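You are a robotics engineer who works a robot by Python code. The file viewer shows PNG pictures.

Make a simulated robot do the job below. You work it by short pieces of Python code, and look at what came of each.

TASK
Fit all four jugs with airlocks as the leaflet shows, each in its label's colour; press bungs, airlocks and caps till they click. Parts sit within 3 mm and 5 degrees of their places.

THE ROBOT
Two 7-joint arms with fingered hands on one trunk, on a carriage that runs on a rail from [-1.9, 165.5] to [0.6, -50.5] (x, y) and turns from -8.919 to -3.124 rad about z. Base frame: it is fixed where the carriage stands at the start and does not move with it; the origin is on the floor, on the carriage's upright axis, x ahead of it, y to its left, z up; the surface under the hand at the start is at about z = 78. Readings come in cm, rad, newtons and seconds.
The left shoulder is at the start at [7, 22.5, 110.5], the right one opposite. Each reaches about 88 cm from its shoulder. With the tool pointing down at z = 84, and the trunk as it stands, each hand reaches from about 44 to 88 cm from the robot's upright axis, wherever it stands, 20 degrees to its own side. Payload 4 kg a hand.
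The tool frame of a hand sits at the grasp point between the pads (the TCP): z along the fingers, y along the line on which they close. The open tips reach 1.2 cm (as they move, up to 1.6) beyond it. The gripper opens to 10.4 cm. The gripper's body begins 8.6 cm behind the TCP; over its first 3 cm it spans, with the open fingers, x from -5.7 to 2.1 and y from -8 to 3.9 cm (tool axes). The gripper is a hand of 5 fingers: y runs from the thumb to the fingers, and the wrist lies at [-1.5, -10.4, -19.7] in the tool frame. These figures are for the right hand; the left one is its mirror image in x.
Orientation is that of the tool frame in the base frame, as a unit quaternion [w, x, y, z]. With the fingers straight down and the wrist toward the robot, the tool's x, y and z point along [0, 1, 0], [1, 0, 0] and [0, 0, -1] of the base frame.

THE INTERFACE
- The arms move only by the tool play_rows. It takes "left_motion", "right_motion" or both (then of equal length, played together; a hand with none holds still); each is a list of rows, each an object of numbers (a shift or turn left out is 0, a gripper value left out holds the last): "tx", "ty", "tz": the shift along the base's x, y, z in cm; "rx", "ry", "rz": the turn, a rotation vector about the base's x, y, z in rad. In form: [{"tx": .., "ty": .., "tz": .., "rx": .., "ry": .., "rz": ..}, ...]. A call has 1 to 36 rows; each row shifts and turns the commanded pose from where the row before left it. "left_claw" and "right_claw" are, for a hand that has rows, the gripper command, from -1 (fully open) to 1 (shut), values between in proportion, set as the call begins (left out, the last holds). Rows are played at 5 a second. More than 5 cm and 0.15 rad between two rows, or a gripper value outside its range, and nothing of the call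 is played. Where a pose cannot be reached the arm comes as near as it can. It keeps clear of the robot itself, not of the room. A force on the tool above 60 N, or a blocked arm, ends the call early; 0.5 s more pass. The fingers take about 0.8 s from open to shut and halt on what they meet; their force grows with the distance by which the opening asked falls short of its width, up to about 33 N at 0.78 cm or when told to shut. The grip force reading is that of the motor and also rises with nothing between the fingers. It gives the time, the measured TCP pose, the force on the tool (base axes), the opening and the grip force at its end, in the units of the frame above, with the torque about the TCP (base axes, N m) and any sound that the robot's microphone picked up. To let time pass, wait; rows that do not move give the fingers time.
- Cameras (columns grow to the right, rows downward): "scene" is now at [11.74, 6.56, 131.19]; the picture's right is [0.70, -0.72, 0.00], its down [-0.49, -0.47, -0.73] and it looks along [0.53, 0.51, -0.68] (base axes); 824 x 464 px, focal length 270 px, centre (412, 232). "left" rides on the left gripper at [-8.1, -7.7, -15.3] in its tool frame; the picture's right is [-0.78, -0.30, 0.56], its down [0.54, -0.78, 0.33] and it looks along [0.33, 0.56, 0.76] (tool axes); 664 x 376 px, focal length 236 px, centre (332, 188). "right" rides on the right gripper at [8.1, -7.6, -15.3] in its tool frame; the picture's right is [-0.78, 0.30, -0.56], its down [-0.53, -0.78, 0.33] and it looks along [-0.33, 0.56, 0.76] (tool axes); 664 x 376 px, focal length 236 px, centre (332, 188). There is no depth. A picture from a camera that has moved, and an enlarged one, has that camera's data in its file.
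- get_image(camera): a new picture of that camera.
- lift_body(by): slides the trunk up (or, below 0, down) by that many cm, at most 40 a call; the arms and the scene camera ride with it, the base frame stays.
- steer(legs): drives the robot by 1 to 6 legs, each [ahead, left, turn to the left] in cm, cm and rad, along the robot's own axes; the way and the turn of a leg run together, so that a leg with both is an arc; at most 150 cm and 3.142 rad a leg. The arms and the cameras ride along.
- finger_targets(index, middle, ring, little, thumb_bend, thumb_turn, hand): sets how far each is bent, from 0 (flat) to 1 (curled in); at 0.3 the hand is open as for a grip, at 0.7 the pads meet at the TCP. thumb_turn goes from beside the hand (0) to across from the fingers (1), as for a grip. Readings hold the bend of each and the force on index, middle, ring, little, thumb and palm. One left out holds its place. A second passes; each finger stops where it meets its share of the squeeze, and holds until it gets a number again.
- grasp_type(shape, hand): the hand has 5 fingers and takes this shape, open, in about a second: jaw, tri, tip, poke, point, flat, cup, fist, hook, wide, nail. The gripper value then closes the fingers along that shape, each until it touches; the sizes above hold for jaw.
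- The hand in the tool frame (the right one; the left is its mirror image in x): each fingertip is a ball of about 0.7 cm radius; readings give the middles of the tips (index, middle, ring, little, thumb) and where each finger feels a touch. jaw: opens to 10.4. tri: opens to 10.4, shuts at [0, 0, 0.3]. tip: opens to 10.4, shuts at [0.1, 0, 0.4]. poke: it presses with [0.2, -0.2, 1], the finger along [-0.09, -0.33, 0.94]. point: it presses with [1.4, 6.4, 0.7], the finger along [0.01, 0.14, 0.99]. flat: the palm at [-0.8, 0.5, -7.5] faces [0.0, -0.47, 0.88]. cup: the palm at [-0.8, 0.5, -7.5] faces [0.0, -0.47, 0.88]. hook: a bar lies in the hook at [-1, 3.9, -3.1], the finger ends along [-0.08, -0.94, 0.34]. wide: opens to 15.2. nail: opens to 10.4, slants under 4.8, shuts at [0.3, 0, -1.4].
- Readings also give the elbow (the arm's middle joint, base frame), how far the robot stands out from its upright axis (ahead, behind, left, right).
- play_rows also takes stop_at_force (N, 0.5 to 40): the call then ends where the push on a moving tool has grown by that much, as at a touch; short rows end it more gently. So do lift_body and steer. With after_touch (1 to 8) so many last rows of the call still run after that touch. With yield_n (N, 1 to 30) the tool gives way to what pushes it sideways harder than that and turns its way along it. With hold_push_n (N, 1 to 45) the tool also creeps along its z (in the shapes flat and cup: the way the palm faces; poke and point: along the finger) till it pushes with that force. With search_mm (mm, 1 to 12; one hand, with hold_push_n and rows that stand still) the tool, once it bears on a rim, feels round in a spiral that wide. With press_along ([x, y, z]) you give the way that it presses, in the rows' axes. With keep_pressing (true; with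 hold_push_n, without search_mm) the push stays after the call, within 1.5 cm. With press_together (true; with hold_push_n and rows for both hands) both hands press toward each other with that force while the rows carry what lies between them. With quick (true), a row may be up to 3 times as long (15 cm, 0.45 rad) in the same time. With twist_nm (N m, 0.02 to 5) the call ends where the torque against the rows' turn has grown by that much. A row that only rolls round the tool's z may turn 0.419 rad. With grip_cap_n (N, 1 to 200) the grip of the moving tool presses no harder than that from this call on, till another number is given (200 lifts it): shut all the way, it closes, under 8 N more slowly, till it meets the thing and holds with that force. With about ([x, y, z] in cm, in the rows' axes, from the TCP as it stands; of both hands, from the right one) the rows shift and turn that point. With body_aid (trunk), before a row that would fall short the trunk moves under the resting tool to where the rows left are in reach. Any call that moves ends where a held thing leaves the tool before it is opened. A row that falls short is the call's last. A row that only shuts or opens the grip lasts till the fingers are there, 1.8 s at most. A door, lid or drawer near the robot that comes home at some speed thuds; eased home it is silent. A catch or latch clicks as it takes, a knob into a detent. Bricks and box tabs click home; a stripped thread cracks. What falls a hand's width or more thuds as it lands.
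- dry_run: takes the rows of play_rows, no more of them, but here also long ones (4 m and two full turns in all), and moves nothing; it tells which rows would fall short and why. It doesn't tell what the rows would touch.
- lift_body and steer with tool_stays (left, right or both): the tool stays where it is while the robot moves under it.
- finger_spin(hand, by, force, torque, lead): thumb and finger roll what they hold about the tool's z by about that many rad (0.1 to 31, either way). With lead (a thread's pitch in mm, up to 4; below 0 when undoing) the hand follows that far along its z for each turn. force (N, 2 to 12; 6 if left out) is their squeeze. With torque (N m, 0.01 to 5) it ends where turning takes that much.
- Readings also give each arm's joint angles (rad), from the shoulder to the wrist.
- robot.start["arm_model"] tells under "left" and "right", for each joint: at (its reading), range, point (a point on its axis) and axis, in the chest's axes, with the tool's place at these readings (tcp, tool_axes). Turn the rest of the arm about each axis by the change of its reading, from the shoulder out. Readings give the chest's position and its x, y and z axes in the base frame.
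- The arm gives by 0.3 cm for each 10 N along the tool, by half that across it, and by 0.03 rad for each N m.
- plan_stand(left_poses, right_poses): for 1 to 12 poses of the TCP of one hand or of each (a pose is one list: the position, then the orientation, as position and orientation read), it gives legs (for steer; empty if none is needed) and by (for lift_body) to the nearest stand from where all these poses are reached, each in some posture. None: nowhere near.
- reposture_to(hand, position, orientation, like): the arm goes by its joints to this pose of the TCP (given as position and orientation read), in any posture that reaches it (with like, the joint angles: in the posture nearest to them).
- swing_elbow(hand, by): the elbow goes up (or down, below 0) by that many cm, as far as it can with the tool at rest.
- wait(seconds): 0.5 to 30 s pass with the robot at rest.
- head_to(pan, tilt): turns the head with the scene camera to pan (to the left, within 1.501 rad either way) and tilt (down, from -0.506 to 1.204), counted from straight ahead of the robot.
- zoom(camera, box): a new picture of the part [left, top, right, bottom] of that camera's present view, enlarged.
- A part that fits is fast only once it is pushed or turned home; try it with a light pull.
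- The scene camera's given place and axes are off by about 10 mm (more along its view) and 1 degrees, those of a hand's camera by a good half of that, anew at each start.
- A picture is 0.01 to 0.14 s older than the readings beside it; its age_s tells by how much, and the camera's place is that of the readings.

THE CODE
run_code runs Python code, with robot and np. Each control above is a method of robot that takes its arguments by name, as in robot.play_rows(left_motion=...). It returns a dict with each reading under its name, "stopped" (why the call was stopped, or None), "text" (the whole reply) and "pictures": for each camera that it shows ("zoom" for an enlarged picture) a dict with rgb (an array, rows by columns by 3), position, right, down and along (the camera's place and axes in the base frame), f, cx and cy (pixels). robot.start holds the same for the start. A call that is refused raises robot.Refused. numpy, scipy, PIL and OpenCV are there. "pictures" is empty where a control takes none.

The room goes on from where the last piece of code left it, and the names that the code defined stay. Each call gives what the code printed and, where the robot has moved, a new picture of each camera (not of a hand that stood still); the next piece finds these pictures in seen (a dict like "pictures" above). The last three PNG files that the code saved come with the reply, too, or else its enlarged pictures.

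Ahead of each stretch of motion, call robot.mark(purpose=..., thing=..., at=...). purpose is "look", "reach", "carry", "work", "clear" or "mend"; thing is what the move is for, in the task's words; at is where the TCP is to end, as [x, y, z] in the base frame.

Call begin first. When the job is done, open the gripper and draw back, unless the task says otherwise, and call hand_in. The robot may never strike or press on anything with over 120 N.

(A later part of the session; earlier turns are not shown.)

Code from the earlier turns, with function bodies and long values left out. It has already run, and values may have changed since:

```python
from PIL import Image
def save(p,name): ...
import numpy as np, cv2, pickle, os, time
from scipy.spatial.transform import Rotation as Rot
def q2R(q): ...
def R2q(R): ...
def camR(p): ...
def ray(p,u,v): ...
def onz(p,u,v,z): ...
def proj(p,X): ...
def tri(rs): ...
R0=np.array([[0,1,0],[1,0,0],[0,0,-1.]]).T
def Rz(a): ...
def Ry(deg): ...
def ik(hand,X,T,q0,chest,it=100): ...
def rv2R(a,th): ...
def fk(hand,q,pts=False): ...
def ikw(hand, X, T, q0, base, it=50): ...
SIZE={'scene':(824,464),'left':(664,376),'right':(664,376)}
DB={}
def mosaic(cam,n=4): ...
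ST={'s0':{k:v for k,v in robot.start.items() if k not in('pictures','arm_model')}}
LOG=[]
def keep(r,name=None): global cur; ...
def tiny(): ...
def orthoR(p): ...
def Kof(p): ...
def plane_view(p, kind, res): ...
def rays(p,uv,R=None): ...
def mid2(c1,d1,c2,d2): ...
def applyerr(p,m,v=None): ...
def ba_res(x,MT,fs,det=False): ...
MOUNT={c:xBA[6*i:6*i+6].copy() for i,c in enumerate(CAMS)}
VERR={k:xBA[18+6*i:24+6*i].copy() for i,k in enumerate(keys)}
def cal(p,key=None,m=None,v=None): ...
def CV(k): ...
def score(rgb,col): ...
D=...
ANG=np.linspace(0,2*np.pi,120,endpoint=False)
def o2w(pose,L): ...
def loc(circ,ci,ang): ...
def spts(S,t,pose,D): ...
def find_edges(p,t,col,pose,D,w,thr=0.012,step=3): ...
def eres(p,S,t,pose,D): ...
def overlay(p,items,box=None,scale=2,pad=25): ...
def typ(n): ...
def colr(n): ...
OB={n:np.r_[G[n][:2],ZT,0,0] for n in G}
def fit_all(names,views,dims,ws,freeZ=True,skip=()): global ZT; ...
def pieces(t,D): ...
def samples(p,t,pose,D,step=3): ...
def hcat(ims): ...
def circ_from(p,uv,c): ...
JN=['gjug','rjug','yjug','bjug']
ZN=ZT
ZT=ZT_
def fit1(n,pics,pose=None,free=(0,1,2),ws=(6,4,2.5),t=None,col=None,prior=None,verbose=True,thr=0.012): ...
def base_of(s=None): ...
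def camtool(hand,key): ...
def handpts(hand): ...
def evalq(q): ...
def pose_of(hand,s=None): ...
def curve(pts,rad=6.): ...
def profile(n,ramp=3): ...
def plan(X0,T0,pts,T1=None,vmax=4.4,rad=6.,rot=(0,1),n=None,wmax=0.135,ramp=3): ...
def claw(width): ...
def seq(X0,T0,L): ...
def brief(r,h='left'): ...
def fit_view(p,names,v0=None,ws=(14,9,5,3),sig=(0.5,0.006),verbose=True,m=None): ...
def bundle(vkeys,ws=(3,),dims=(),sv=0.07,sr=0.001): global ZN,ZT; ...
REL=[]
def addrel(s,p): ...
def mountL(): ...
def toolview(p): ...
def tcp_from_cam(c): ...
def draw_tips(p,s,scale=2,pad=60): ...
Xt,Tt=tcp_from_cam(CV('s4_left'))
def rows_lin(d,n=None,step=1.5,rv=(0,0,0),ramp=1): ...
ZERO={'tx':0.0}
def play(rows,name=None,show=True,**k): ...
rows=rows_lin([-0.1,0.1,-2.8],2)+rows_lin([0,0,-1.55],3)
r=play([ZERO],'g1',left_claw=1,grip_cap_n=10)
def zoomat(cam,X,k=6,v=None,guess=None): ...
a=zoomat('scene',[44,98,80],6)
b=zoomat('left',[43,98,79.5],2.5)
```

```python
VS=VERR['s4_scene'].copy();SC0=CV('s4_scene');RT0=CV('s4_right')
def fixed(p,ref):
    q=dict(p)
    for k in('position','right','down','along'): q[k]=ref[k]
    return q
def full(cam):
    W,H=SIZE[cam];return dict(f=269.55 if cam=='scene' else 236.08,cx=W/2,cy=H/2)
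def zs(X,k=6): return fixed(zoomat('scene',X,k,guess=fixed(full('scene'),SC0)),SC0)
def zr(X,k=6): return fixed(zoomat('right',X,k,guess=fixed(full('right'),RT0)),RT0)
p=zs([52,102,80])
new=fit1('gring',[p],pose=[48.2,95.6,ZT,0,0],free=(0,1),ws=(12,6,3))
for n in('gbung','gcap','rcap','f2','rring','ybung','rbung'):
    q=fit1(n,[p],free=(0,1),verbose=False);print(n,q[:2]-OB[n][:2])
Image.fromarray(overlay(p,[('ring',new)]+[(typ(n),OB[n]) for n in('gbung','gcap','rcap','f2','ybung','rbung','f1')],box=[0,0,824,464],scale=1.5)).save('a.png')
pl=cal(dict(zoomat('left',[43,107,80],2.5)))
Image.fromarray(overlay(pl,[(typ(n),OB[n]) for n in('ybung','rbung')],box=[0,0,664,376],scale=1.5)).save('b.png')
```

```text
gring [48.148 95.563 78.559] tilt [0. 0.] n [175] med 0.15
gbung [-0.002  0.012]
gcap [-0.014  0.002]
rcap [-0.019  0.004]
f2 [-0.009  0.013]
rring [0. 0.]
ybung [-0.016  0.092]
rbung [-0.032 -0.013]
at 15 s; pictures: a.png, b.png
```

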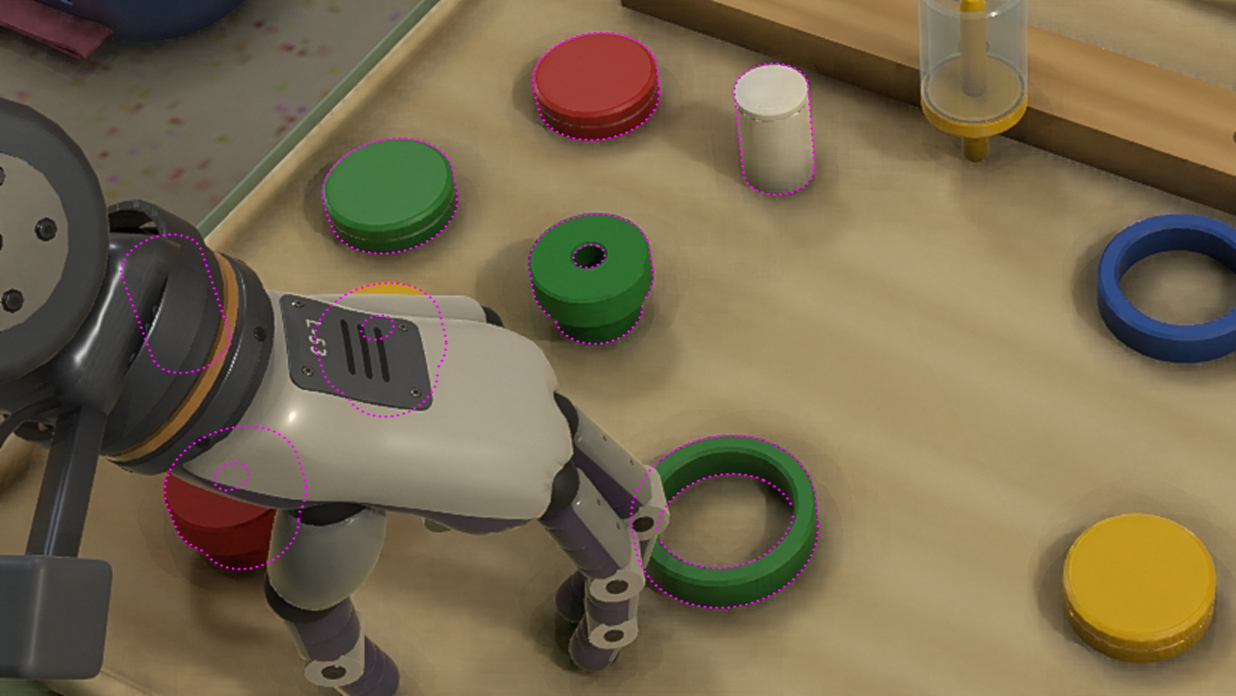

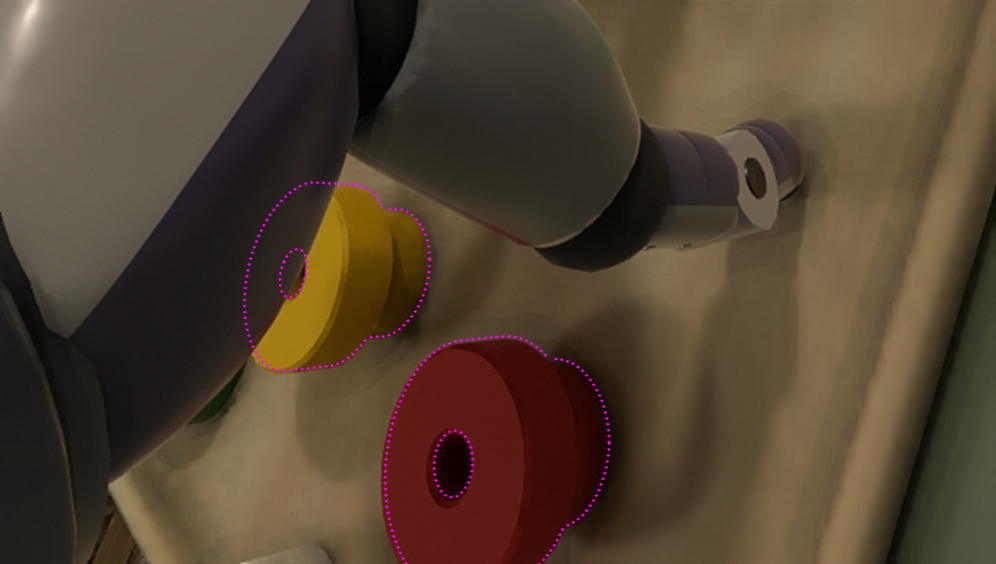

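```python
OB['gring']=new
robot.mark(purpose="mend",thing="green ring",at=[*map(float,new[:2]),80.0])
XL,TL=pose_of('left');X0=np.array([40.83,99.27,79.72])
print(tcp_from_cam(pl)[0],XL)
rows,_,_=plan(X0,TL,[[*X0[:2],83],[*new[:2],83],[*new[:2],80.0]],Ry(-45),rad=1.6,vmax=3,ramp=2)
r=play(rows,'g2',left_claw=claw(6.7))
def zl(X,k=2.5):
    return dict(zoomat('left',X,k))
p=zl(new[:3]+[0,0,0.6],4);pc=cal(p)
q=fit1('gring',[pc],free=(0,1,2),ws=(12,6,3))
Xt,Tt=tcp_from_cam(pc);print('ring in tool',Tt.T@(q[:3]-Xt),Xt,r['left_fingertips'])
Image.fromarray(overlay(pc,[('ring',q)],box=[0,0,664,376],scale=1.5)).save('a.png')
save(zs(new[:3]),'b.png')
```

```text
[40.737 99.345 79.838] [40.88 99.18 79.87]
t=17.3 stop=None pos=[48.11, 95.6, 80.14] yaw=-45.0 z-axis=[ 0.001  0.007 -1.   ] F=[0.1, 0.2, -0.6] w=6.7 ff=[0.0, 0.0, 0.0, 0.1, 0.1, 0.0] elbow=[9.99, 107.5, 95.35] q=[-0.422, 0.644, 0.513, 1.944, 1.143, -1.234, -0.663] chest=[-0.81, 65.12, 120.42] 
gring [48.188 95.65  78.596] tilt [0. 0.] n [462] med 0.22
ring in tool [0.049 0.221 1.552] [47.991 95.765 80.148] [[-0.93, 4.1, 0.44], [0.9, 3.98, 0.46], [2.56, -0.76, -5.5], [3.65, -0.81, -6.23], [-0.02, -4.26, 0.36]]
at 17 s; pictures: scene, left, a.png, b.png
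```

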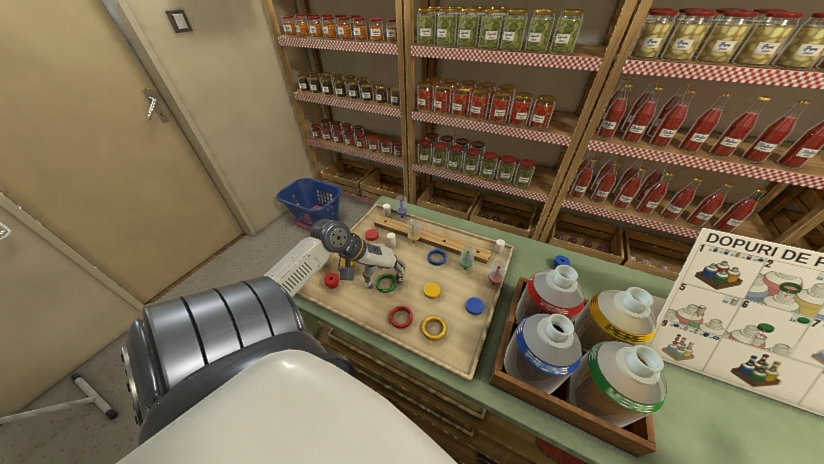

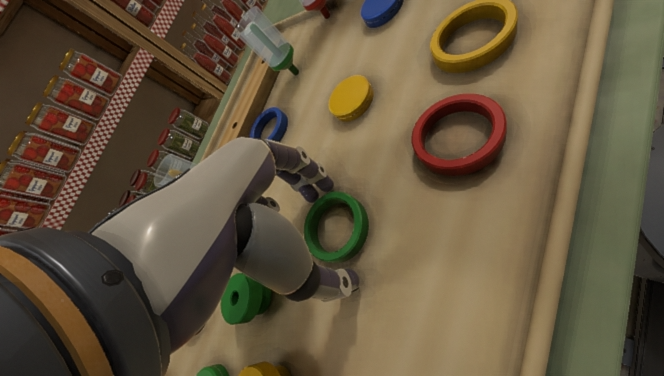

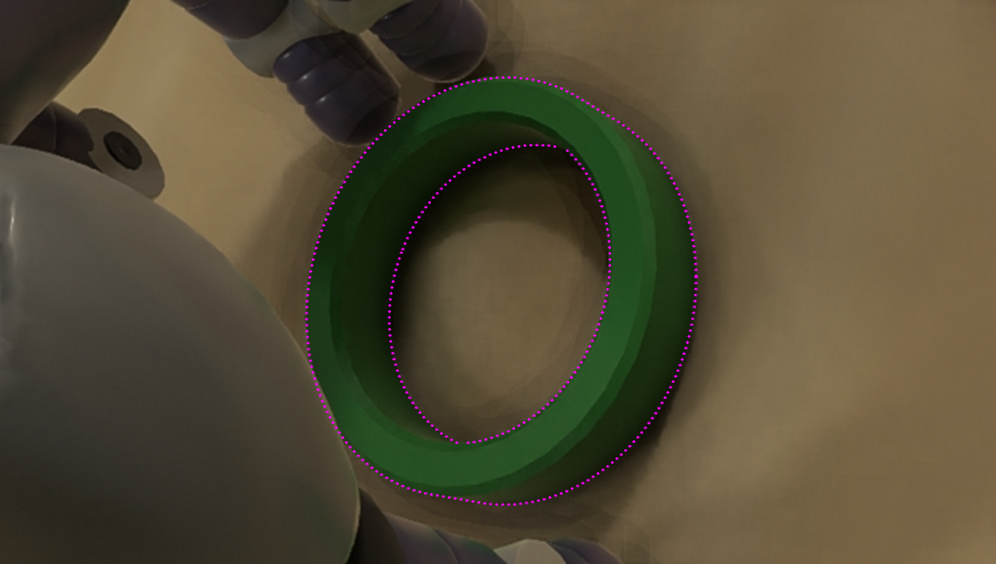

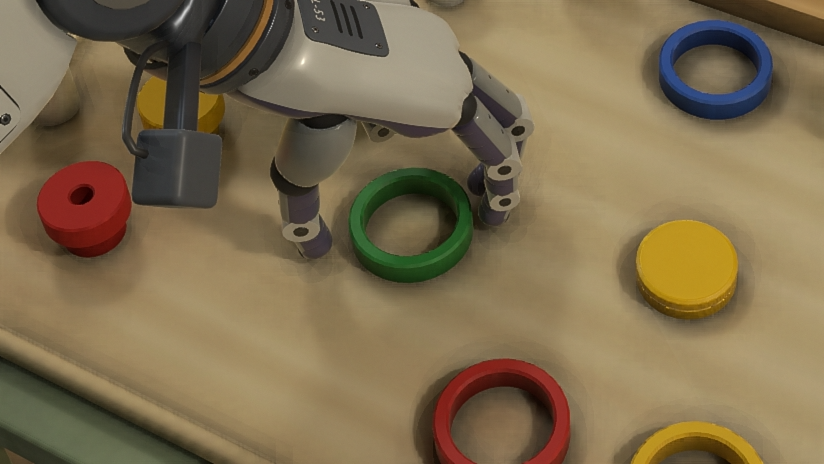

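```python
d=Tt@np.array([0.05,0.24,0]);d[2]=-0.16
r=play(rows_lin(d,1))
if max(r['left_finger forces'])<0.5:
    r=play([ZERO],'g3',left_claw=1,grip_cap_n=4);print(r['left_fingertips'],r['left_finger_force'],r['left_bend'])
    p=zl(new[:3]+[0,0,0.6],4);pc=cal(p)
    q=fit1('gring',[pc],free=(0,1,2,3,4),ws=(12,6,3))
    Xt,Tt=tcp_from_cam(pc);print('ring in tool',Tt.T@(q[:3]-Xt),Xt)
    Image.fromarray(overlay(pc,[('ring',q)],box=[0,0,664,376],scale=1.5)).save('a.png')
    save(zs(new[:3]),'b.png')
```

```text
t=17.9 stop=None pos=[48.19, 95.6, 79.93] yaw=-45.0 z-axis=[ 0.001  0.007 -1.   ] F=[0.1, -0.5, 0.8] w=6.7 ff=[0.0, 0.0, 0.1, 0.0, 0.0, 0.1] elbow=[10.29, 107.11, 95.58] q=[-0.415, 0.642, 0.504, 1.939, 1.138, -1.229, -0.663] chest=[-0.8, 65.13, 120.42] 
t=19.4 stop=None pos=[48.17, 95.58, 79.95] yaw=-45.0 z-axis=[ 0.001  0.007 -1.   ] F=[0.0, -0.2, 0.3] w=5.15 ff=[2.4, 1.7, 0.0, 0.1, 3.9, 0.0] elbow=[10.29, 107.11, 95.58] q=[-0.415, 0.642, 0.504, 1.939, 1.138, -1.229, -0.663] chest=[-0.81, 65.12, 120.42] {'left_mean force': [-0.19, -0.23, 0.26], 'left_touch': [[-0.8, 2.55, 0.4], [0.53, 2.6, 0.44], None, None, [0.0, -2.96, 0.33]]}
[[-0.95, 3.24, 0.49], [0.9, 3.06, 0.4], [2.52, -0.69, -5.97], [3.63, -0.83, -6.49], [0.03, -3.5, 0.34]] 3.7 [0.51, 0.52, 0.98, 0.99, 0.48, 1.0]
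gring [48.053 95.733 78.529] tilt [-0.534  0.022] n [400] med 0.21
ring in tool [-0.057 -0.239  1.287] [48.26  95.599 79.816]
at 19 s; pictures: scene, left, a.png, b.png
```

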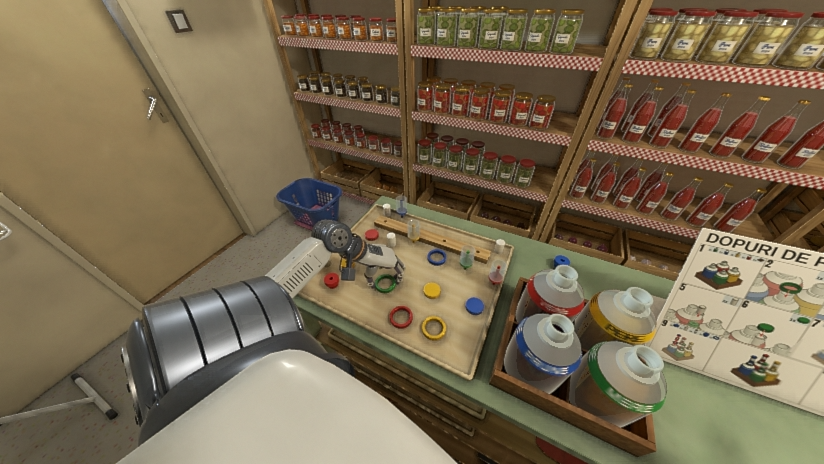

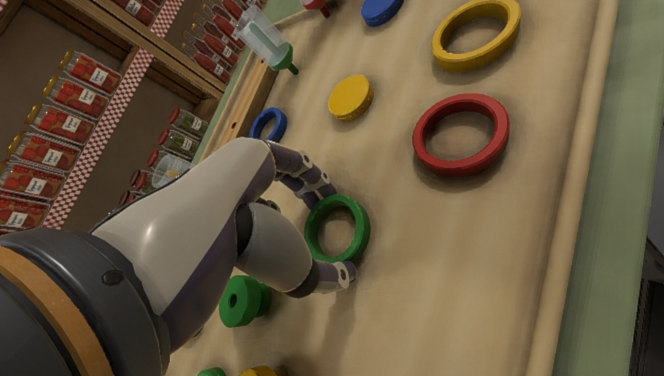

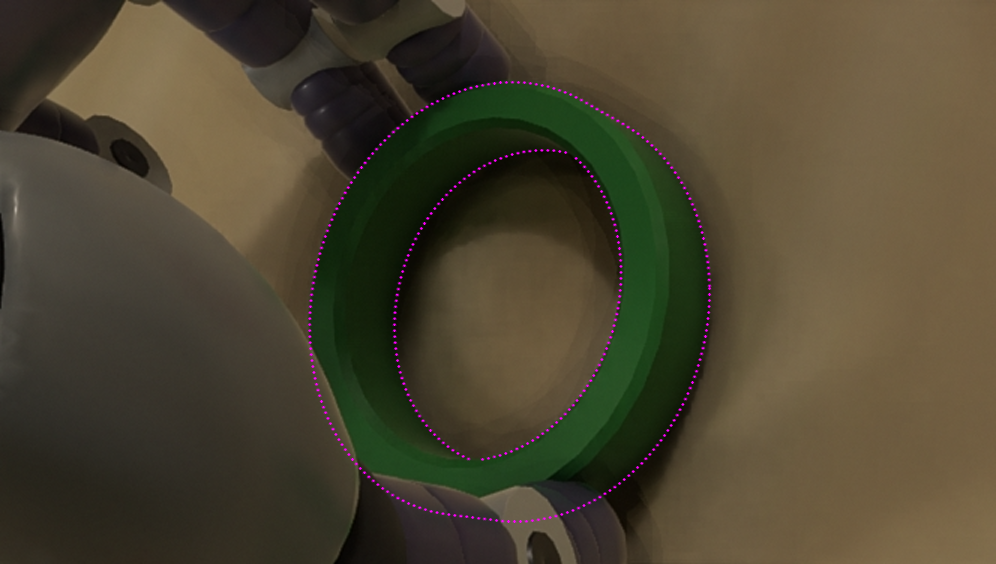

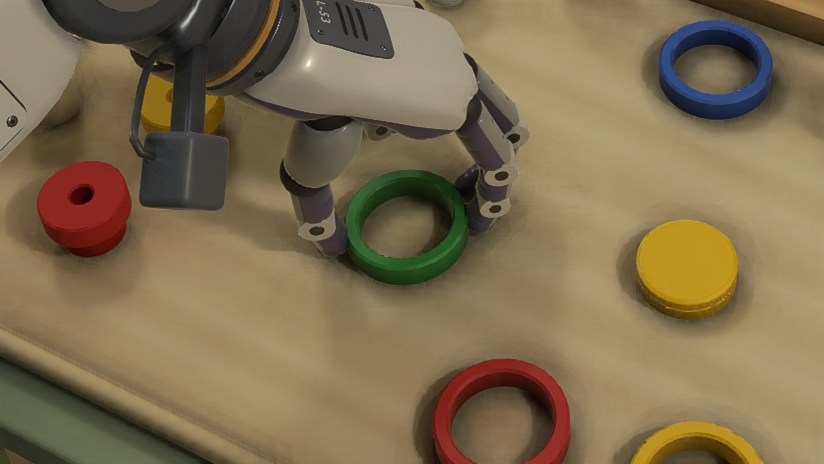

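```python
TOFF=np.array([0,0.11,0.])
_mL=mountL
def mountL():
    c,R=_mL();return c+TOFF,R
print(mountL()[0],len(REL))
def held(n,p,guess,free=(0,1,2,3,4),ws=(12,6,3),verbose=True):
    # guess: (position of the part's bottom centre in tool frame); works in a frame tied to the tool (z up)
    c,R=mountL();F=R0
    q=dict(p);q['position']=F@c;q['right'],q['down'],q['along']=(F@R).T
    g=np.r_[F@np.array(guess[0]),guess[1]]
    o=fit1(n,[q],pose=g,free=free,ws=ws,verbose=False)
    pos=F.T@o[:3];ax=F.T@Rot.from_rotvec([o[3],o[4],0]).apply([0,0,1])
    S=find_edges(q,typ(n),colr(n),o,D,3);e=eres(q,S,typ(n),o,D)
    if verbose: print(n,'in tool',pos,'axis tilt deg',np.degrees(ax[:2]),'n',len(S),'med',round(float(np.median(np.abs(e))),2))
    return dict(pos=pos,ax=ax,o=o,view=q)
H=held('gring',p,([0,-0.1,1.3],[0,0]))
J=OB['gjug'];T1=Ry(-45)
tgt=np.r_[J[:2],ZN+1.0]-T1@H['pos']
XL,TL=pose_of('left')
rows,Xs,Ts=plan(XL,TL,[[*XL[:2],88],[46,68,102],[tgt[0],tgt[1]+3,102],tgt],T1,rad=[5,10,2.5])
print(len(rows),Xs[::2]);d=robot.dry_run(left_motion=rows);print(d['text'].split('\n')[0])
if d['text'].startswith('every'):
    robot.mark(purpose="carry",thing="green ring",at=[*map(float,tgt[:2]),96.4])
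    r=play(rows,'g4')
tiny()
```

```text
[ -8.169  -8.108 -15.306] 4
gring in tool [-0.056 -0.128  1.288] axis tilt deg [ 0.651 -0.469] n 399 med 0.22
17 [[ 48.17   95.58   79.95 ]
 [ 48.168  95.556  83.714]
 [ 47.831  91.269  90.183]
 [ 47.216  83.459  94.153]
 [ 46.6    75.636  98.098]
 [ 45.894  67.377 100.951]
 [ 45.073  58.711 101.989]
 [ 44.201  49.971 102.   ]
 [ 43.792  43.931 100.798]]
every row is in reach
t=23.4 stop=None pos=[43.96, 42.61, 100.04] yaw=-45.0 z-axis=[ 0.003 -0.003 -1.   ] F=[0.5, 0.0, -0.4] w=5.05 ff=[2.4, 1.4, 0.1, 0.1, 3.8, 0.1] elbow=[42.91, 79.47, 105.59] q=[1.086, 0.175, -1.094, 1.902, 0.644, -1.667, 0.873] chest=[-0.81, 65.13, 120.24] {'left_touch': [[-0.93, 2.62, 0.32], [0.61, 2.61, 0.42], None, None, [-0.08, -2.88, 0.29]]}
at 23 s; pictures: scene, left, t.png
```

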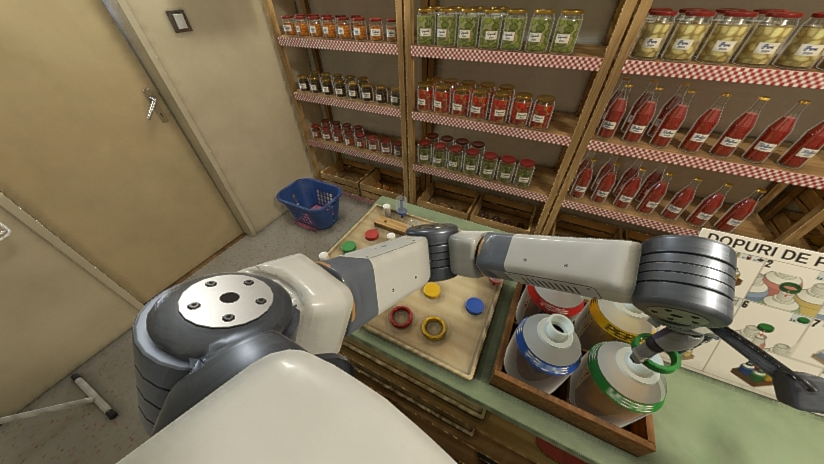

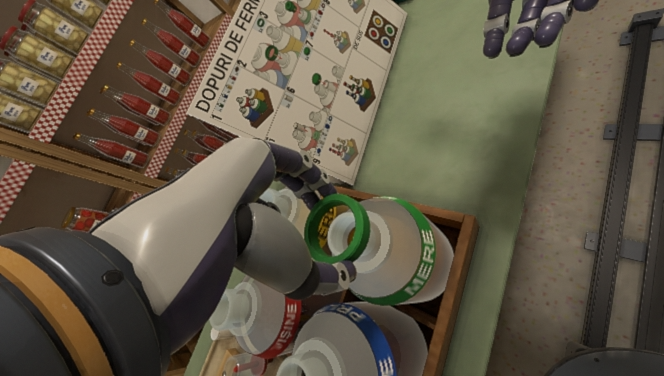

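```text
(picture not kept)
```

```python
def look(n,J,H,dz=0.8,k=5,show=True,free=(0,1,2,3,4),useleft=True):
    XL,TL=pose_of('left');P=XL+TL@H['pos'];ax=TL@H['ax']
    g=np.r_[P,-ax[1],ax[0]];mid=(P+[0,0,dz]+J[:3])/2
    pr=zr(mid,k);ps=zs(mid,6);pl=zl(mid,3.2);addrel(cur,pl)
    o=fit1(n,[pr,ps],pose=g,free=free,ws=(14,7,3))
    return o,pr,ps,pl
o,pr,ps,pl=look('gring',J,H)
print('offset to neck',o[:3]-J[:3])
jj=fit1('gjug',[pr,ps],free=(0,1),ws=(4,3));print(jj[:2]-J[:2])
H=held('gring',pl,(H['pos'],[0,0]))
v=fit_view(pl,['gjug'],sig=(0.15,0.0015),ws=(12,6,3));pc=cal(pl,v=v);Xt,Tt=tcp_from_cam(pc);print('left cam: ring at',Xt+Tt@H['pos']-J[:3],Xt)
Image.fromarray(hcat([overlay(pr,[('ring',o),('jug',J)],box=[0,0,664,376],scale=1.2)[::-1,::-1],overlay(ps,[('ring',o),('jug',J)],box=[150,0,700,464],scale=1)])).save('a.png')
Image.fromarray(overlay(pc,[('ring',o),('jug',J)],box=[0,0,664,376],scale=1.4)).save('b.png')
save(zr([42,46,108],1.8),'c.png');Image.open('c.png').rotate(180).save('c.png')
```

```text
gring [43.644 42.88  98.792] tilt [-0.673  0.446] n [153, 285] med 0.36
offset to neck [-0.017 -0.033  0.941]
gjug [43.65  42.929 97.852] tilt [0. 0.] n [175, 469] med 0.86
[-0.011  0.016]
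gring in tool [-0.055 -0.073  1.315] axis tilt deg [ 1.276 -0.474] n 330 med 0.36
view err [-0.087  0.002 -0.002] [0.15  0.021 0.   ] med 0.43 276
left cam: ring at [ 0.079 -0.107  0.777] [43.828 42.796 99.944]
at 23 s; pictures: a.png, b.png, c.png
```

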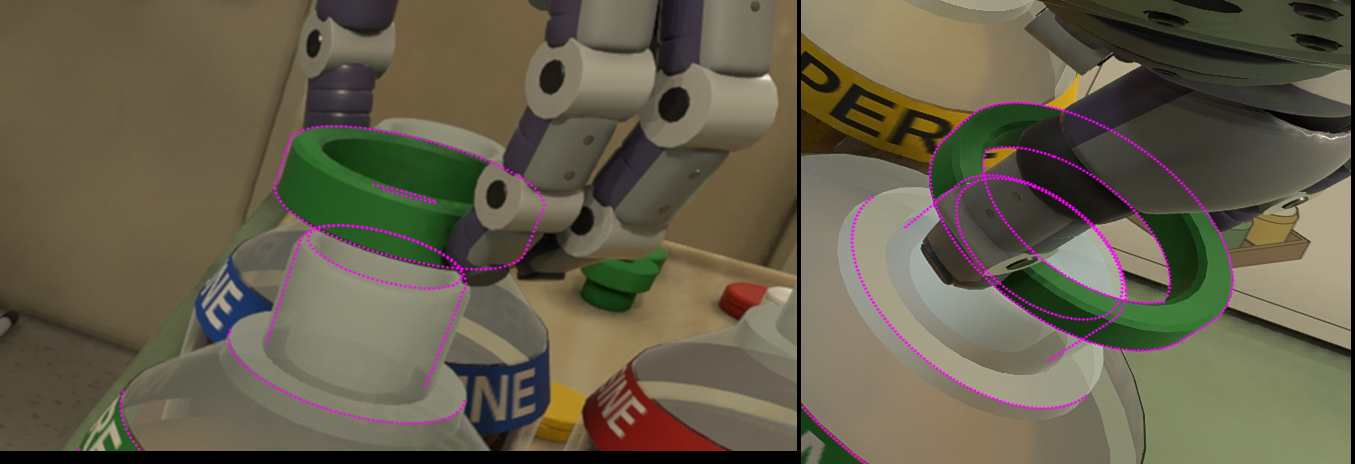

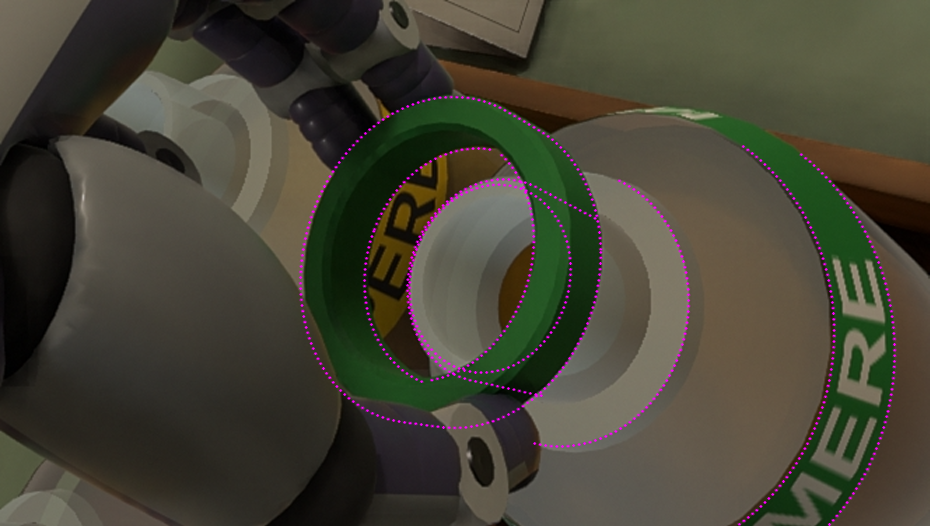

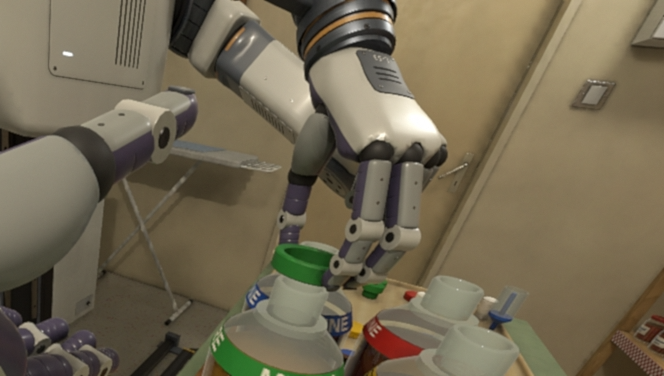

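```python
zf=ZN+D['flangeZ']
r=play(rows_lin([0.02,0.03,-(o[2]-zf)+0.05],4))
o2,pr,ps,pl=look('gring',J,H);print(o2[:3]-[*J[:2],zf])
Image.fromarray(hcat([overlay(pr,[('ring',o2)],box=[0,0,664,376],scale=1.2)[::-1,::-1],overlay(ps,[('ring',o2)],box=[150,0,700,464],scale=1)])).save('a.png')
```

```text
t=24.6 stop=None pos=[44.02, 42.66, 96.19] yaw=-45.0 z-axis=[ 0.003 -0.007 -1.   ] F=[-0.5, -0.5, 1.8] w=5.05 ff=[2.5, 1.7, 0.0, 0.0, 3.9, 0.1] elbow=[42.18, 80.83, 103.36] q=[1.019, 0.199, -1.14, 1.895, 0.578, -1.595, 0.873] chest=[-0.81, 65.13, 120.24] {'left_touch': [[-0.83, 2.52, 0.32], [0.75, 2.65, 0.33], None, None, [-0.05, -2.85, 0.27]]}
gring [43.692 42.931 95.005] tilt [-0.127 -0.164] n [111, 219] med 0.32
[0.031 0.018 0.101]
at 25 s; pictures: scene, left, a.png
```

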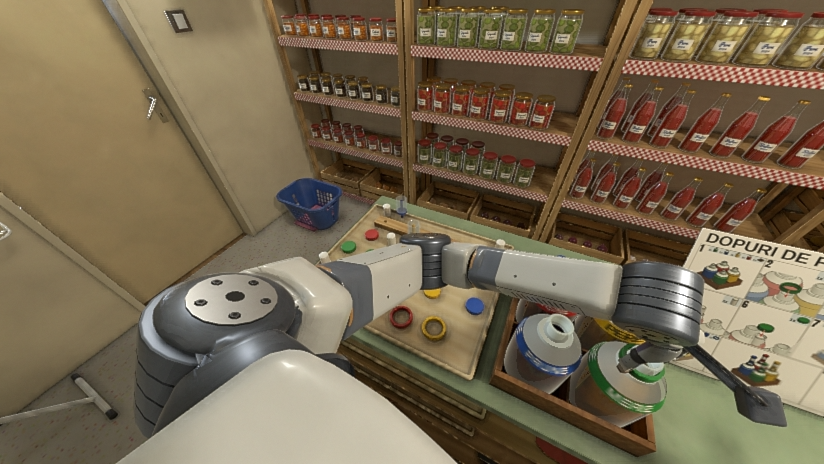

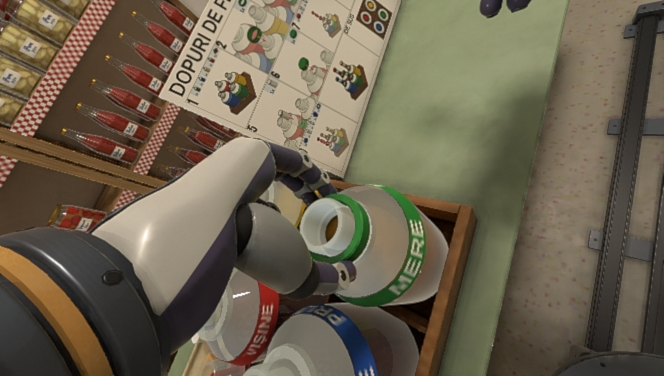

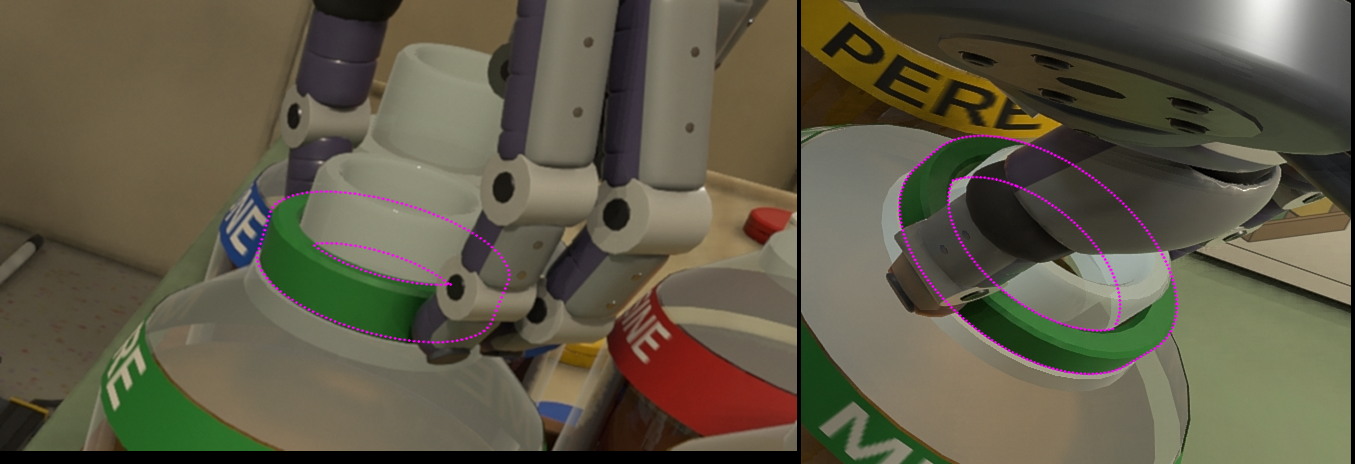

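```python
ZF=95.0
def hand_spheres(width):
    yt=width/2+0.7;S=[]
    for x in(-0.9,0.9):
        S+=[(x,yt,0.45,0.85),(x,yt+1.0,-1.2,0.95),(x,yt+1.4,-2.4,0.95),(x,min(yt+1.8,6.2),-3.6,1.1),(x,(yt+4.5)/2,-6,1.1),(x,2.7,-8.3,1.4)]
    yt+=0.15
    S+=[(0,-yt,0.35,0.95),(0,-yt-1.0,-1.5,1.1),(0,-yt-1.3,-3.2,1.1),(0,-(yt+6.2)/2,-5,1.3),(0,-4.3,-7.5,1.9)]
    S+=[(2.55,-0.75,-5.8,0.9),(3.65,-0.8,-6.4,0.9),(2.7,0.8,-5,1.2),(4.2,0.8,-5.5,1.2),(2.7,2.6,-6,1.2),(4.4,2.4,-7,1.2)]
    S+=[(-0.2,0,-9.5,2.3),(3.6,0,-9.5,2.3),(-0.2,-3.5,-11.5,2.5),(3.6,-3.5,-11.5,2.5),(1.5,-6.8,-15,4.2),(1.5,-10.4,-19.7,5.2),(-8.3,-8.2,-16.0,2.5),(-4.5,-8,-16,1.3)]
    return np.array(S,float)
SZ={'ring':(2.88,1.28),'bung':(2.03,2.86),'cap':(2.3,1.3),'float':(1.3,4.1),'air':(1.9,8.4)}
PLACED={'gring'};TOP={n:ZN for n in JN}
def obstacles(excl=()):
    C=[]
    for n in OB:
        if n in excl or n in PLACED: continue
        if typ(n)=='jug':
            x,y=OB[n][:2]
            C+=[(n,x,y,5.8,78,ZN-6.5),(n,x,y,5.1,78,ZN-5.0),(n,x,y,4.0,78,ZN-3.8),(n,x,y,2.95,78,ZF+1.3),(n+'top',x,y,2.3,78,TOP[n])]
        else: C.append((n,*OB[n][:2],SZ[typ(n)][0],OB[n][2],OB[n][2]+SZ[typ(n)][1]))
    return C
sc=CV('s3_scene')
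def tp(a,b,k1='s2_scene',k2='s2_left'): return tri([ray(CV(k1),a[0]+1380,a[1]+750),ray(CV(k2),b[0]+1330,b[1])])[0]
print('rack',tp((396,139),(162,617)),tp((418,117),(137,582)),tp((882,372),(674,183)))
print('tray',tp((55,331),(327,1088)),tp((414,72),(60,578)),tp((995,370),(698,91)),onz(CV('s2_scene'),697+1380,884+750,79.7))
print('crate',tp((1013,515),(1000,62)),onz(CV('s0_scene'),403.5*4,264*4,84.5))
Image.fromarray(DB['s2_left']['rgb'][700:1200,1450:1950]).save('a.png')
```

```text
rack [ 67.231 112.02   80.806] [ 70.785 112.331  81.084] [72.181 72.424 80.026]
tray [ 34.609 116.934  80.076] [ 77.094 117.732  79.656] [78.172 66.906 79.241] [35.161 66.584 79.7  ]
crate [63.127 62.795 83.799] [37.448 35.527 84.5  ]
at 25 s; pictures: a.png
```

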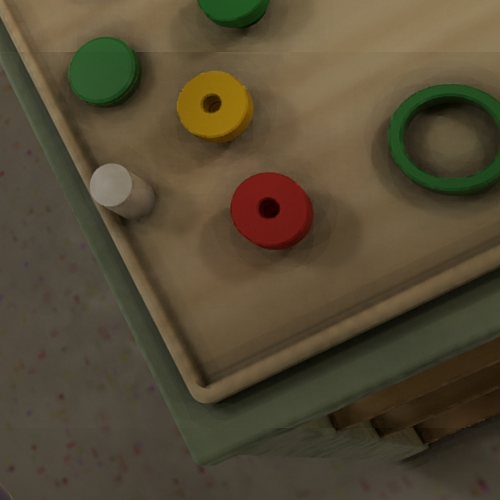

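```python
BOX=[('rack',67.5,72.3,72.3,112.5,78,80.8),('rimN',34.4,35.7,66,118,78,79.8),('rimF',77.2,78.5,66,118,78,79.8),('rimL',34.4,78.5,117.3,118.4,78,79.8),('rimR',34.4,78.5,66.1,67.3,78,79.8),('crate',37,63.4,35.3,63,78,84.5),('leaflet',59,75,-10,34.5,78,106),('rhand',28,50,0,28,94,114)]
def clear(W,r,excl=()):
    best=(99,'')
    for n,x,y,R,z0,z1 in obstacles(excl):
        dr=np.hypot(W[:,0]-x,W[:,1]-y)-R;dz=W[:,2]-z1
        d=np.hypot(np.maximum(dr,0),np.maximum(dz,0))+np.minimum(np.maximum(dr,dz),0)-r;i=np.argmin(d)
        if d[i]<best[0]: best=(float(d[i]),f'{n}/{i}')
    for n,x0,x1,y0,y1,z0,z1 in BOX:
        q=np.maximum(np.array([x0,y0,z0])-W,W-np.array([x1,y1,z1]));d=np.linalg.norm(np.maximum(q,0),axis=1)+np.minimum(q.max(1),0)-r;i=np.argmin(d)
        if d[i]<best[0]: best=(float(d[i]),f'{n}/{i}')
    return best
def hclear(X,T,width,excl=(),part=None):
    S=hand_spheres(width)
    if part is not None:
        t,pos=part;R,Hh=SZ[t];a=np.linspace(0,2*np.pi,8,endpoint=False)
        lv=[(0.3,R-0.3),(Hh-0.3,R-0.3)] if t!='air' else [(0.3,0.1),(3,1.6),(5,1.6)]
        S=np.vstack([S]+[np.c_[pos[0]+rr*np.cos(a),pos[1]+rr*np.sin(a),np.full(8,pos[2]-h),np.full(8,0.3)] for h,rr in lv])
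    return clear(S[:,:3]@T.T+X,S[:,3],excl)
def pclear(Xs,Ts,width,excl=(),part=None):
    out=[]
    for i in range(len(Xs)-1):
        for a in (0,0.33,0.66,1): out.append((*hclear(Xs[i]*(1-a)+Xs[i+1]*a,Ts[i] if a<0.5 else Ts[i+1],width,excl,part),i))
    m=min(out);return round(m[0],2),m[1],m[2]
GZ={'ring':1.38,'cap':1.38,'bung':2.66,'float':3.7,'air':7.3}
GW={'ring':6.6,'cap':5.4,'bung':4.9,'float':3.6,'air':5.0}
order=['gbung','gair','f2','gcap','rring','rbung','rair','f1','rcap','yring','ybung','yair','f3','ycap','bring','bbung','bair','f4','bcap']
yaws=list(range(-105,61,15));print('      ',*[f'{y:5d}' for y in yaws])
sv=set(PLACED)
for n in order:
    t=typ(n);print(f'{n:6s}',*[f"{hclear(OB[n][:3]+[0,0,GZ[t]],Ry(y),GW[t],[n])[0]:5.1f}" for y in yaws]);PLACED.add(n)
PLACED.clear();PLACED.update(sv)
sv=dict(TOP)
for n in ['gjug','rjug','yjug','bjug']:
    print(f'{n:6s}',*[f"{hclear(np.r_[OB[n][:2],ZF+1.25],Ry(y),6.6,[n])[0]:5.1f}" for y in yaws]);TOP[n]=106.6
TOP.update(sv)
```

```text
-105   -90   -75   -60   -45   -30   -15     0    15    30    45    60
gbung    3.0   2.8   1.8   1.0   0.5   0.5   1.0   1.8   2.6   3.4   3.5   3.1
gair     2.0   1.9   2.2   2.9   3.8   3.8   3.8   3.8   3.8   3.8   3.1   2.3
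f2       0.8   0.4  -0.2  -0.1  -0.2   0.2   1.1   1.7   1.5   1.5   1.7   2.1
gcap    -0.8  -0.9  -0.8  -0.4   0.1   0.9   1.4   1.5   1.0   0.3  -0.3  -0.6
rring    0.6   0.5   0.5   0.7   1.2   0.7   0.3   0.2   0.3   0.7   1.2   1.9
rbung    2.6   3.5   2.9   2.1   1.2   0.5   0.2   0.3   0.3   0.6   1.5   2.0
rair     1.6   1.7   1.6   1.7   2.0   2.6   3.4   2.5   1.5   1.6   2.4   1.9
f1       1.2   1.2   1.2   1.2   1.2   1.2   1.2   1.2   1.2   1.2   1.2   1.2
rcap     2.0   1.9   1.6   0.7  -0.0  -0.5  -0.6  -0.6  -0.6  -0.5  -0.0   1.0
yring    3.4   4.5   4.1   3.0   2.0   1.4   1.0   0.9   1.0   1.4   2.0   3.0
ybung    4.2   4.1   4.2   4.6   5.2   6.0   6.9   6.9   6.1   5.4   4.7   4.3
yair     3.8   3.8   3.8   3.8   3.8   3.8   3.8   3.8   3.8   3.8   3.8   3.8
f3      -1.2  -1.6  -1.5  -1.4  -0.5   0.4   0.2   0.2   0.2   0.3   0.6   0.5
ycap     4.4   4.4   4.3   4.6   5.2   5.4   4.7   4.2   4.3   4.2   4.5   5.1
bring    1.6   2.2   0.9  -0.2  -0.6  -0.8  -0.9  -0.8  -0.9  -0.8  -0.6  -0.2
bbung    8.2   7.3   5.1   3.8   3.8   5.1   4.5   3.9   4.4   4.6   4.7   4.9
bair     4.2   4.6   4.6   4.2   4.0   3.8   3.8   3.8   3.8   3.8   4.0   4.2
f4       1.3   1.3   1.3   0.9   0.5   0.3   0.5   1.1   1.2   1.2   1.2   1.2
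bcap    -0.6  -0.5  -0.6  -0.5  -0.1   0.4   1.2   1.3   0.4   1.1  -0.2  -1.2
gjug     3.7   3.6   3.7   4.2   4.4   3.9   3.7   3.8   2.3   1.1   0.7   1.2
rjug     3.6   3.7   3.6   3.8   4.3   4.2   3.7   3.6   3.7   4.2   4.9   4.2
yjug     2.6   1.8   1.5   1.9   2.7   3.1   2.6   1.8   1.5   1.9   2.9   1.9
bjug     3.4   3.4   3.4   3.8   4.3   3.9   3.4   3.4   3.4   3.2   3.2   3.2
at 25 s; pictures: none, as the robot has not moved
```

```python
OFF=np.array([-0.17,0.2,0.0])
def wpose():
    X,T=pose_of('left');return X+OFF,T
def go(pts,T1,width,rad=6.,rot=(0.1,0.85),part=None,excl=(),pre=0,minc=0.3,run=True,vmax=4.4,**k):
    X0,T0=wpose()
    rows,Xs,Ts=plan(X0,T0,pts,T1,rad=rad,rot=rot,vmax=vmax)
    c=pclear(Xs,Ts,width,excl,part);d=robot.dry_run(left_motion=rows)['text'].split('\n')[0]
    print('rows',len(rows),'clearance',c,d)
    if not run: return None
    assert c[0]>=minc and d.startswith('every'),'not played'
    return play([ZERO]*pre+rows,**k)
def inhand(n,k=3.6):
    # pose of a part in the tool frame, from the left camera
    X,T=wpose();t=typ(n);pl=zl(OB[n][:3]+[0,0,SZ[t][1]/2],k);addrel(cur,pl)
    Hh=held(n,pl,(T.T@(OB[n][:3]-X),[0,0]),free=(0,1,2),ws=(14,7,3))
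    print('  world TCP - reading',OB[n][:3]-T@Hh['pos']-pose_of('left')[0])
    return Hh,pl
def show_held(n,Hh,name='a.png',scale=1): Image.fromarray(overlay(Hh['view'],[(typ(n),Hh['o'])],box=[0,0,664,376],scale=scale)).save(name)
robot.mark(purpose="clear",thing="green ring",at=[43.7,43,101])
r=play([ZERO],left_claw=claw(6.6))
n='gbung';P=OB[n][:3]+[0,0,GZ['bung']];X0,_=wpose()
robot.mark(purpose="reach",thing="green bung",at=[*map(float,P)])
r=go([[*X0[:2],102],[48,70,102],[P[0],P[1],89],P+[0,0,2.2]],Ry(0),6.6,rad=[3,10,4],excl=['gjug',n])
Hh,pl=inhand(n);show_held(n,Hh)
```

```text
t=25.9 stop=None pos=[44.01, 42.67, 96.03] yaw=-44.7 z-axis=[ 0.004 -0.005 -1.   ] F=[-0.3, -0.9, -1.5] w=6.44 ff=[0.1, 0.1, 0.0, 0.0, 0.0, 0.1] elbow=[42.18, 80.83, 103.36] q=[1.018, 0.201, -1.141, 1.897, 0.578, -1.595, 0.873] chest=[-0.81, 65.12, 120.24] {'left_mean force': [0.11, 0.05, 0.58]}
rows 20 clearance (2.19, 'ybung/12', 19) every row is in reach
t=30.4 stop=None pos=[54.09, 104.39, 83.55] yaw=-0.5 z-axis=[-0.003 -0.006 -1.   ] F=[1.2, 0.2, 0.7] w=6.45 ff=[0.1, 0.0, 0.0, 0.0, 0.1, 0.1] elbow=[22.14, 117.17, 124.32] q=[0.396, 1.737, -1.101, 1.909, 0.634, -0.421, 1.257] chest=[-0.81, 65.12, 120.24] 
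gbung in tool [-0.033 -0.082  4.894] axis tilt deg [0. 0.] n 218 med 0.33
  world TCP - reading [-0.008 -0.048 -0.098]
at 30 s; pictures: scene, left, a.png
```

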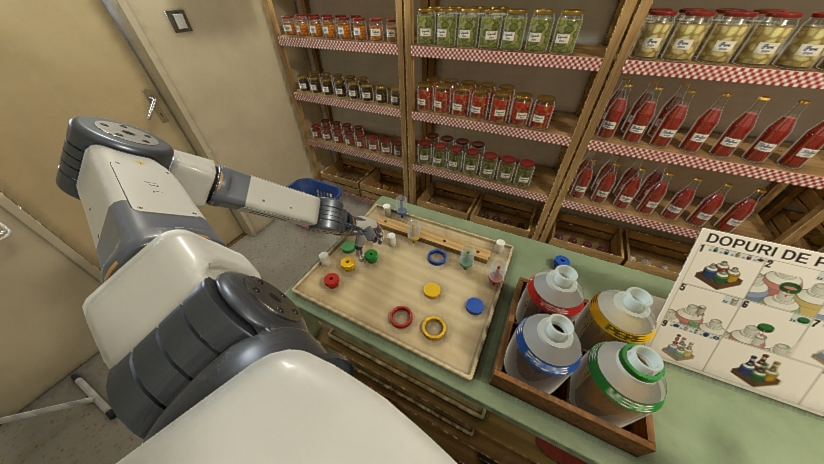

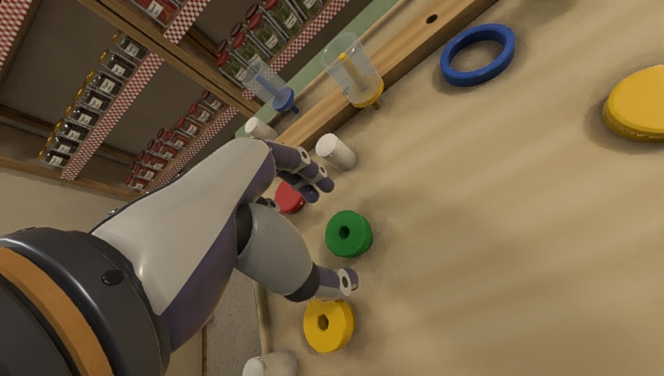

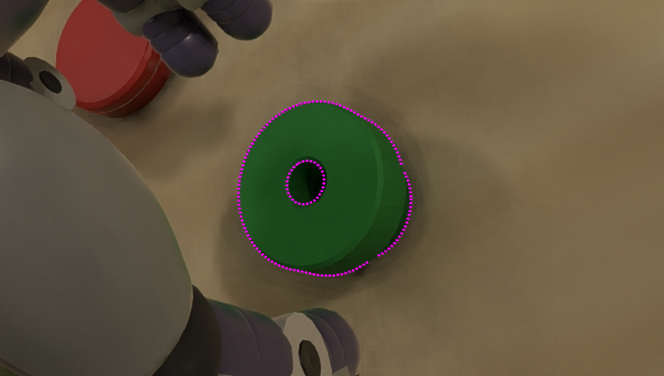

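```python
GC=np.array([0.0,-0.1])
def descend_grip(n,Hh,cap=5,width=None,gz=None,close=True):
    t=typ(n);X,T=pose_of('left');d=T@(Hh['pos']-np.r_[GC,GZ[t] if gz is None else gz])
    r=play(rows_lin(d,3),left_claw=claw(width or GW[t]),show=False)
    H2,pl=inhand(n)
    if max(r['left_finger forces'])>0.6 or np.abs(H2['pos'][:2]-GC).max()>0.2 or not close:
        brief(r);print('NOT CLOSED');return H2
    r=play([ZERO],left_claw=1,grip_cap_n=cap);print(r['left_fingertips'])
    pl=zl(OB[n][:3]+[0,0,SZ[t][1]/2],3.6);addrel(cur,pl)
    return held(n,pl,(H2['pos'],[0,0]))
H=descend_grip(n,Hh);show_held(n,H)
```

```text
gbung in tool [ 0.014 -0.148  2.643] axis tilt deg [0. 0.] n 238 med 0.38
  world TCP - reading [ 0.021  0.051 -0.008]
t=32.5 stop=None pos=[54.13, 104.25, 81.26] yaw=-0.4 z-axis=[-0.003 -0.006 -1.   ] F=[-0.2, 0.4, 0.0] w=3.38 ff=[0.9, 0.5, 0.0, 0.1, 1.5, 0.1] elbow=[22.47, 116.65, 122.61] q=[0.398, 1.686, -1.136, 1.873, 0.55, -0.415, 1.314] chest=[-0.81, 65.12, 120.24] {'left_mean force': [0.28, -0.22, -0.01], 'left_touch': [[-0.73, 1.63, 0.5], [0.71, 1.5, 0.38], None, None, [-0.03, -2.35, 0.35]]}
[[-0.9, 2.16, 0.51], [0.91, 2.22, 0.43], [2.4, -0.7, -5.52], [3.53, -0.74, -6.26], [-0.02, -2.92, 0.33]]
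gbung in tool [ 0.004 -0.294  2.638] axis tilt deg [-1.327 -1.209] n 223 med 0.36
at 32 s; pictures: scene, left, a.png
```

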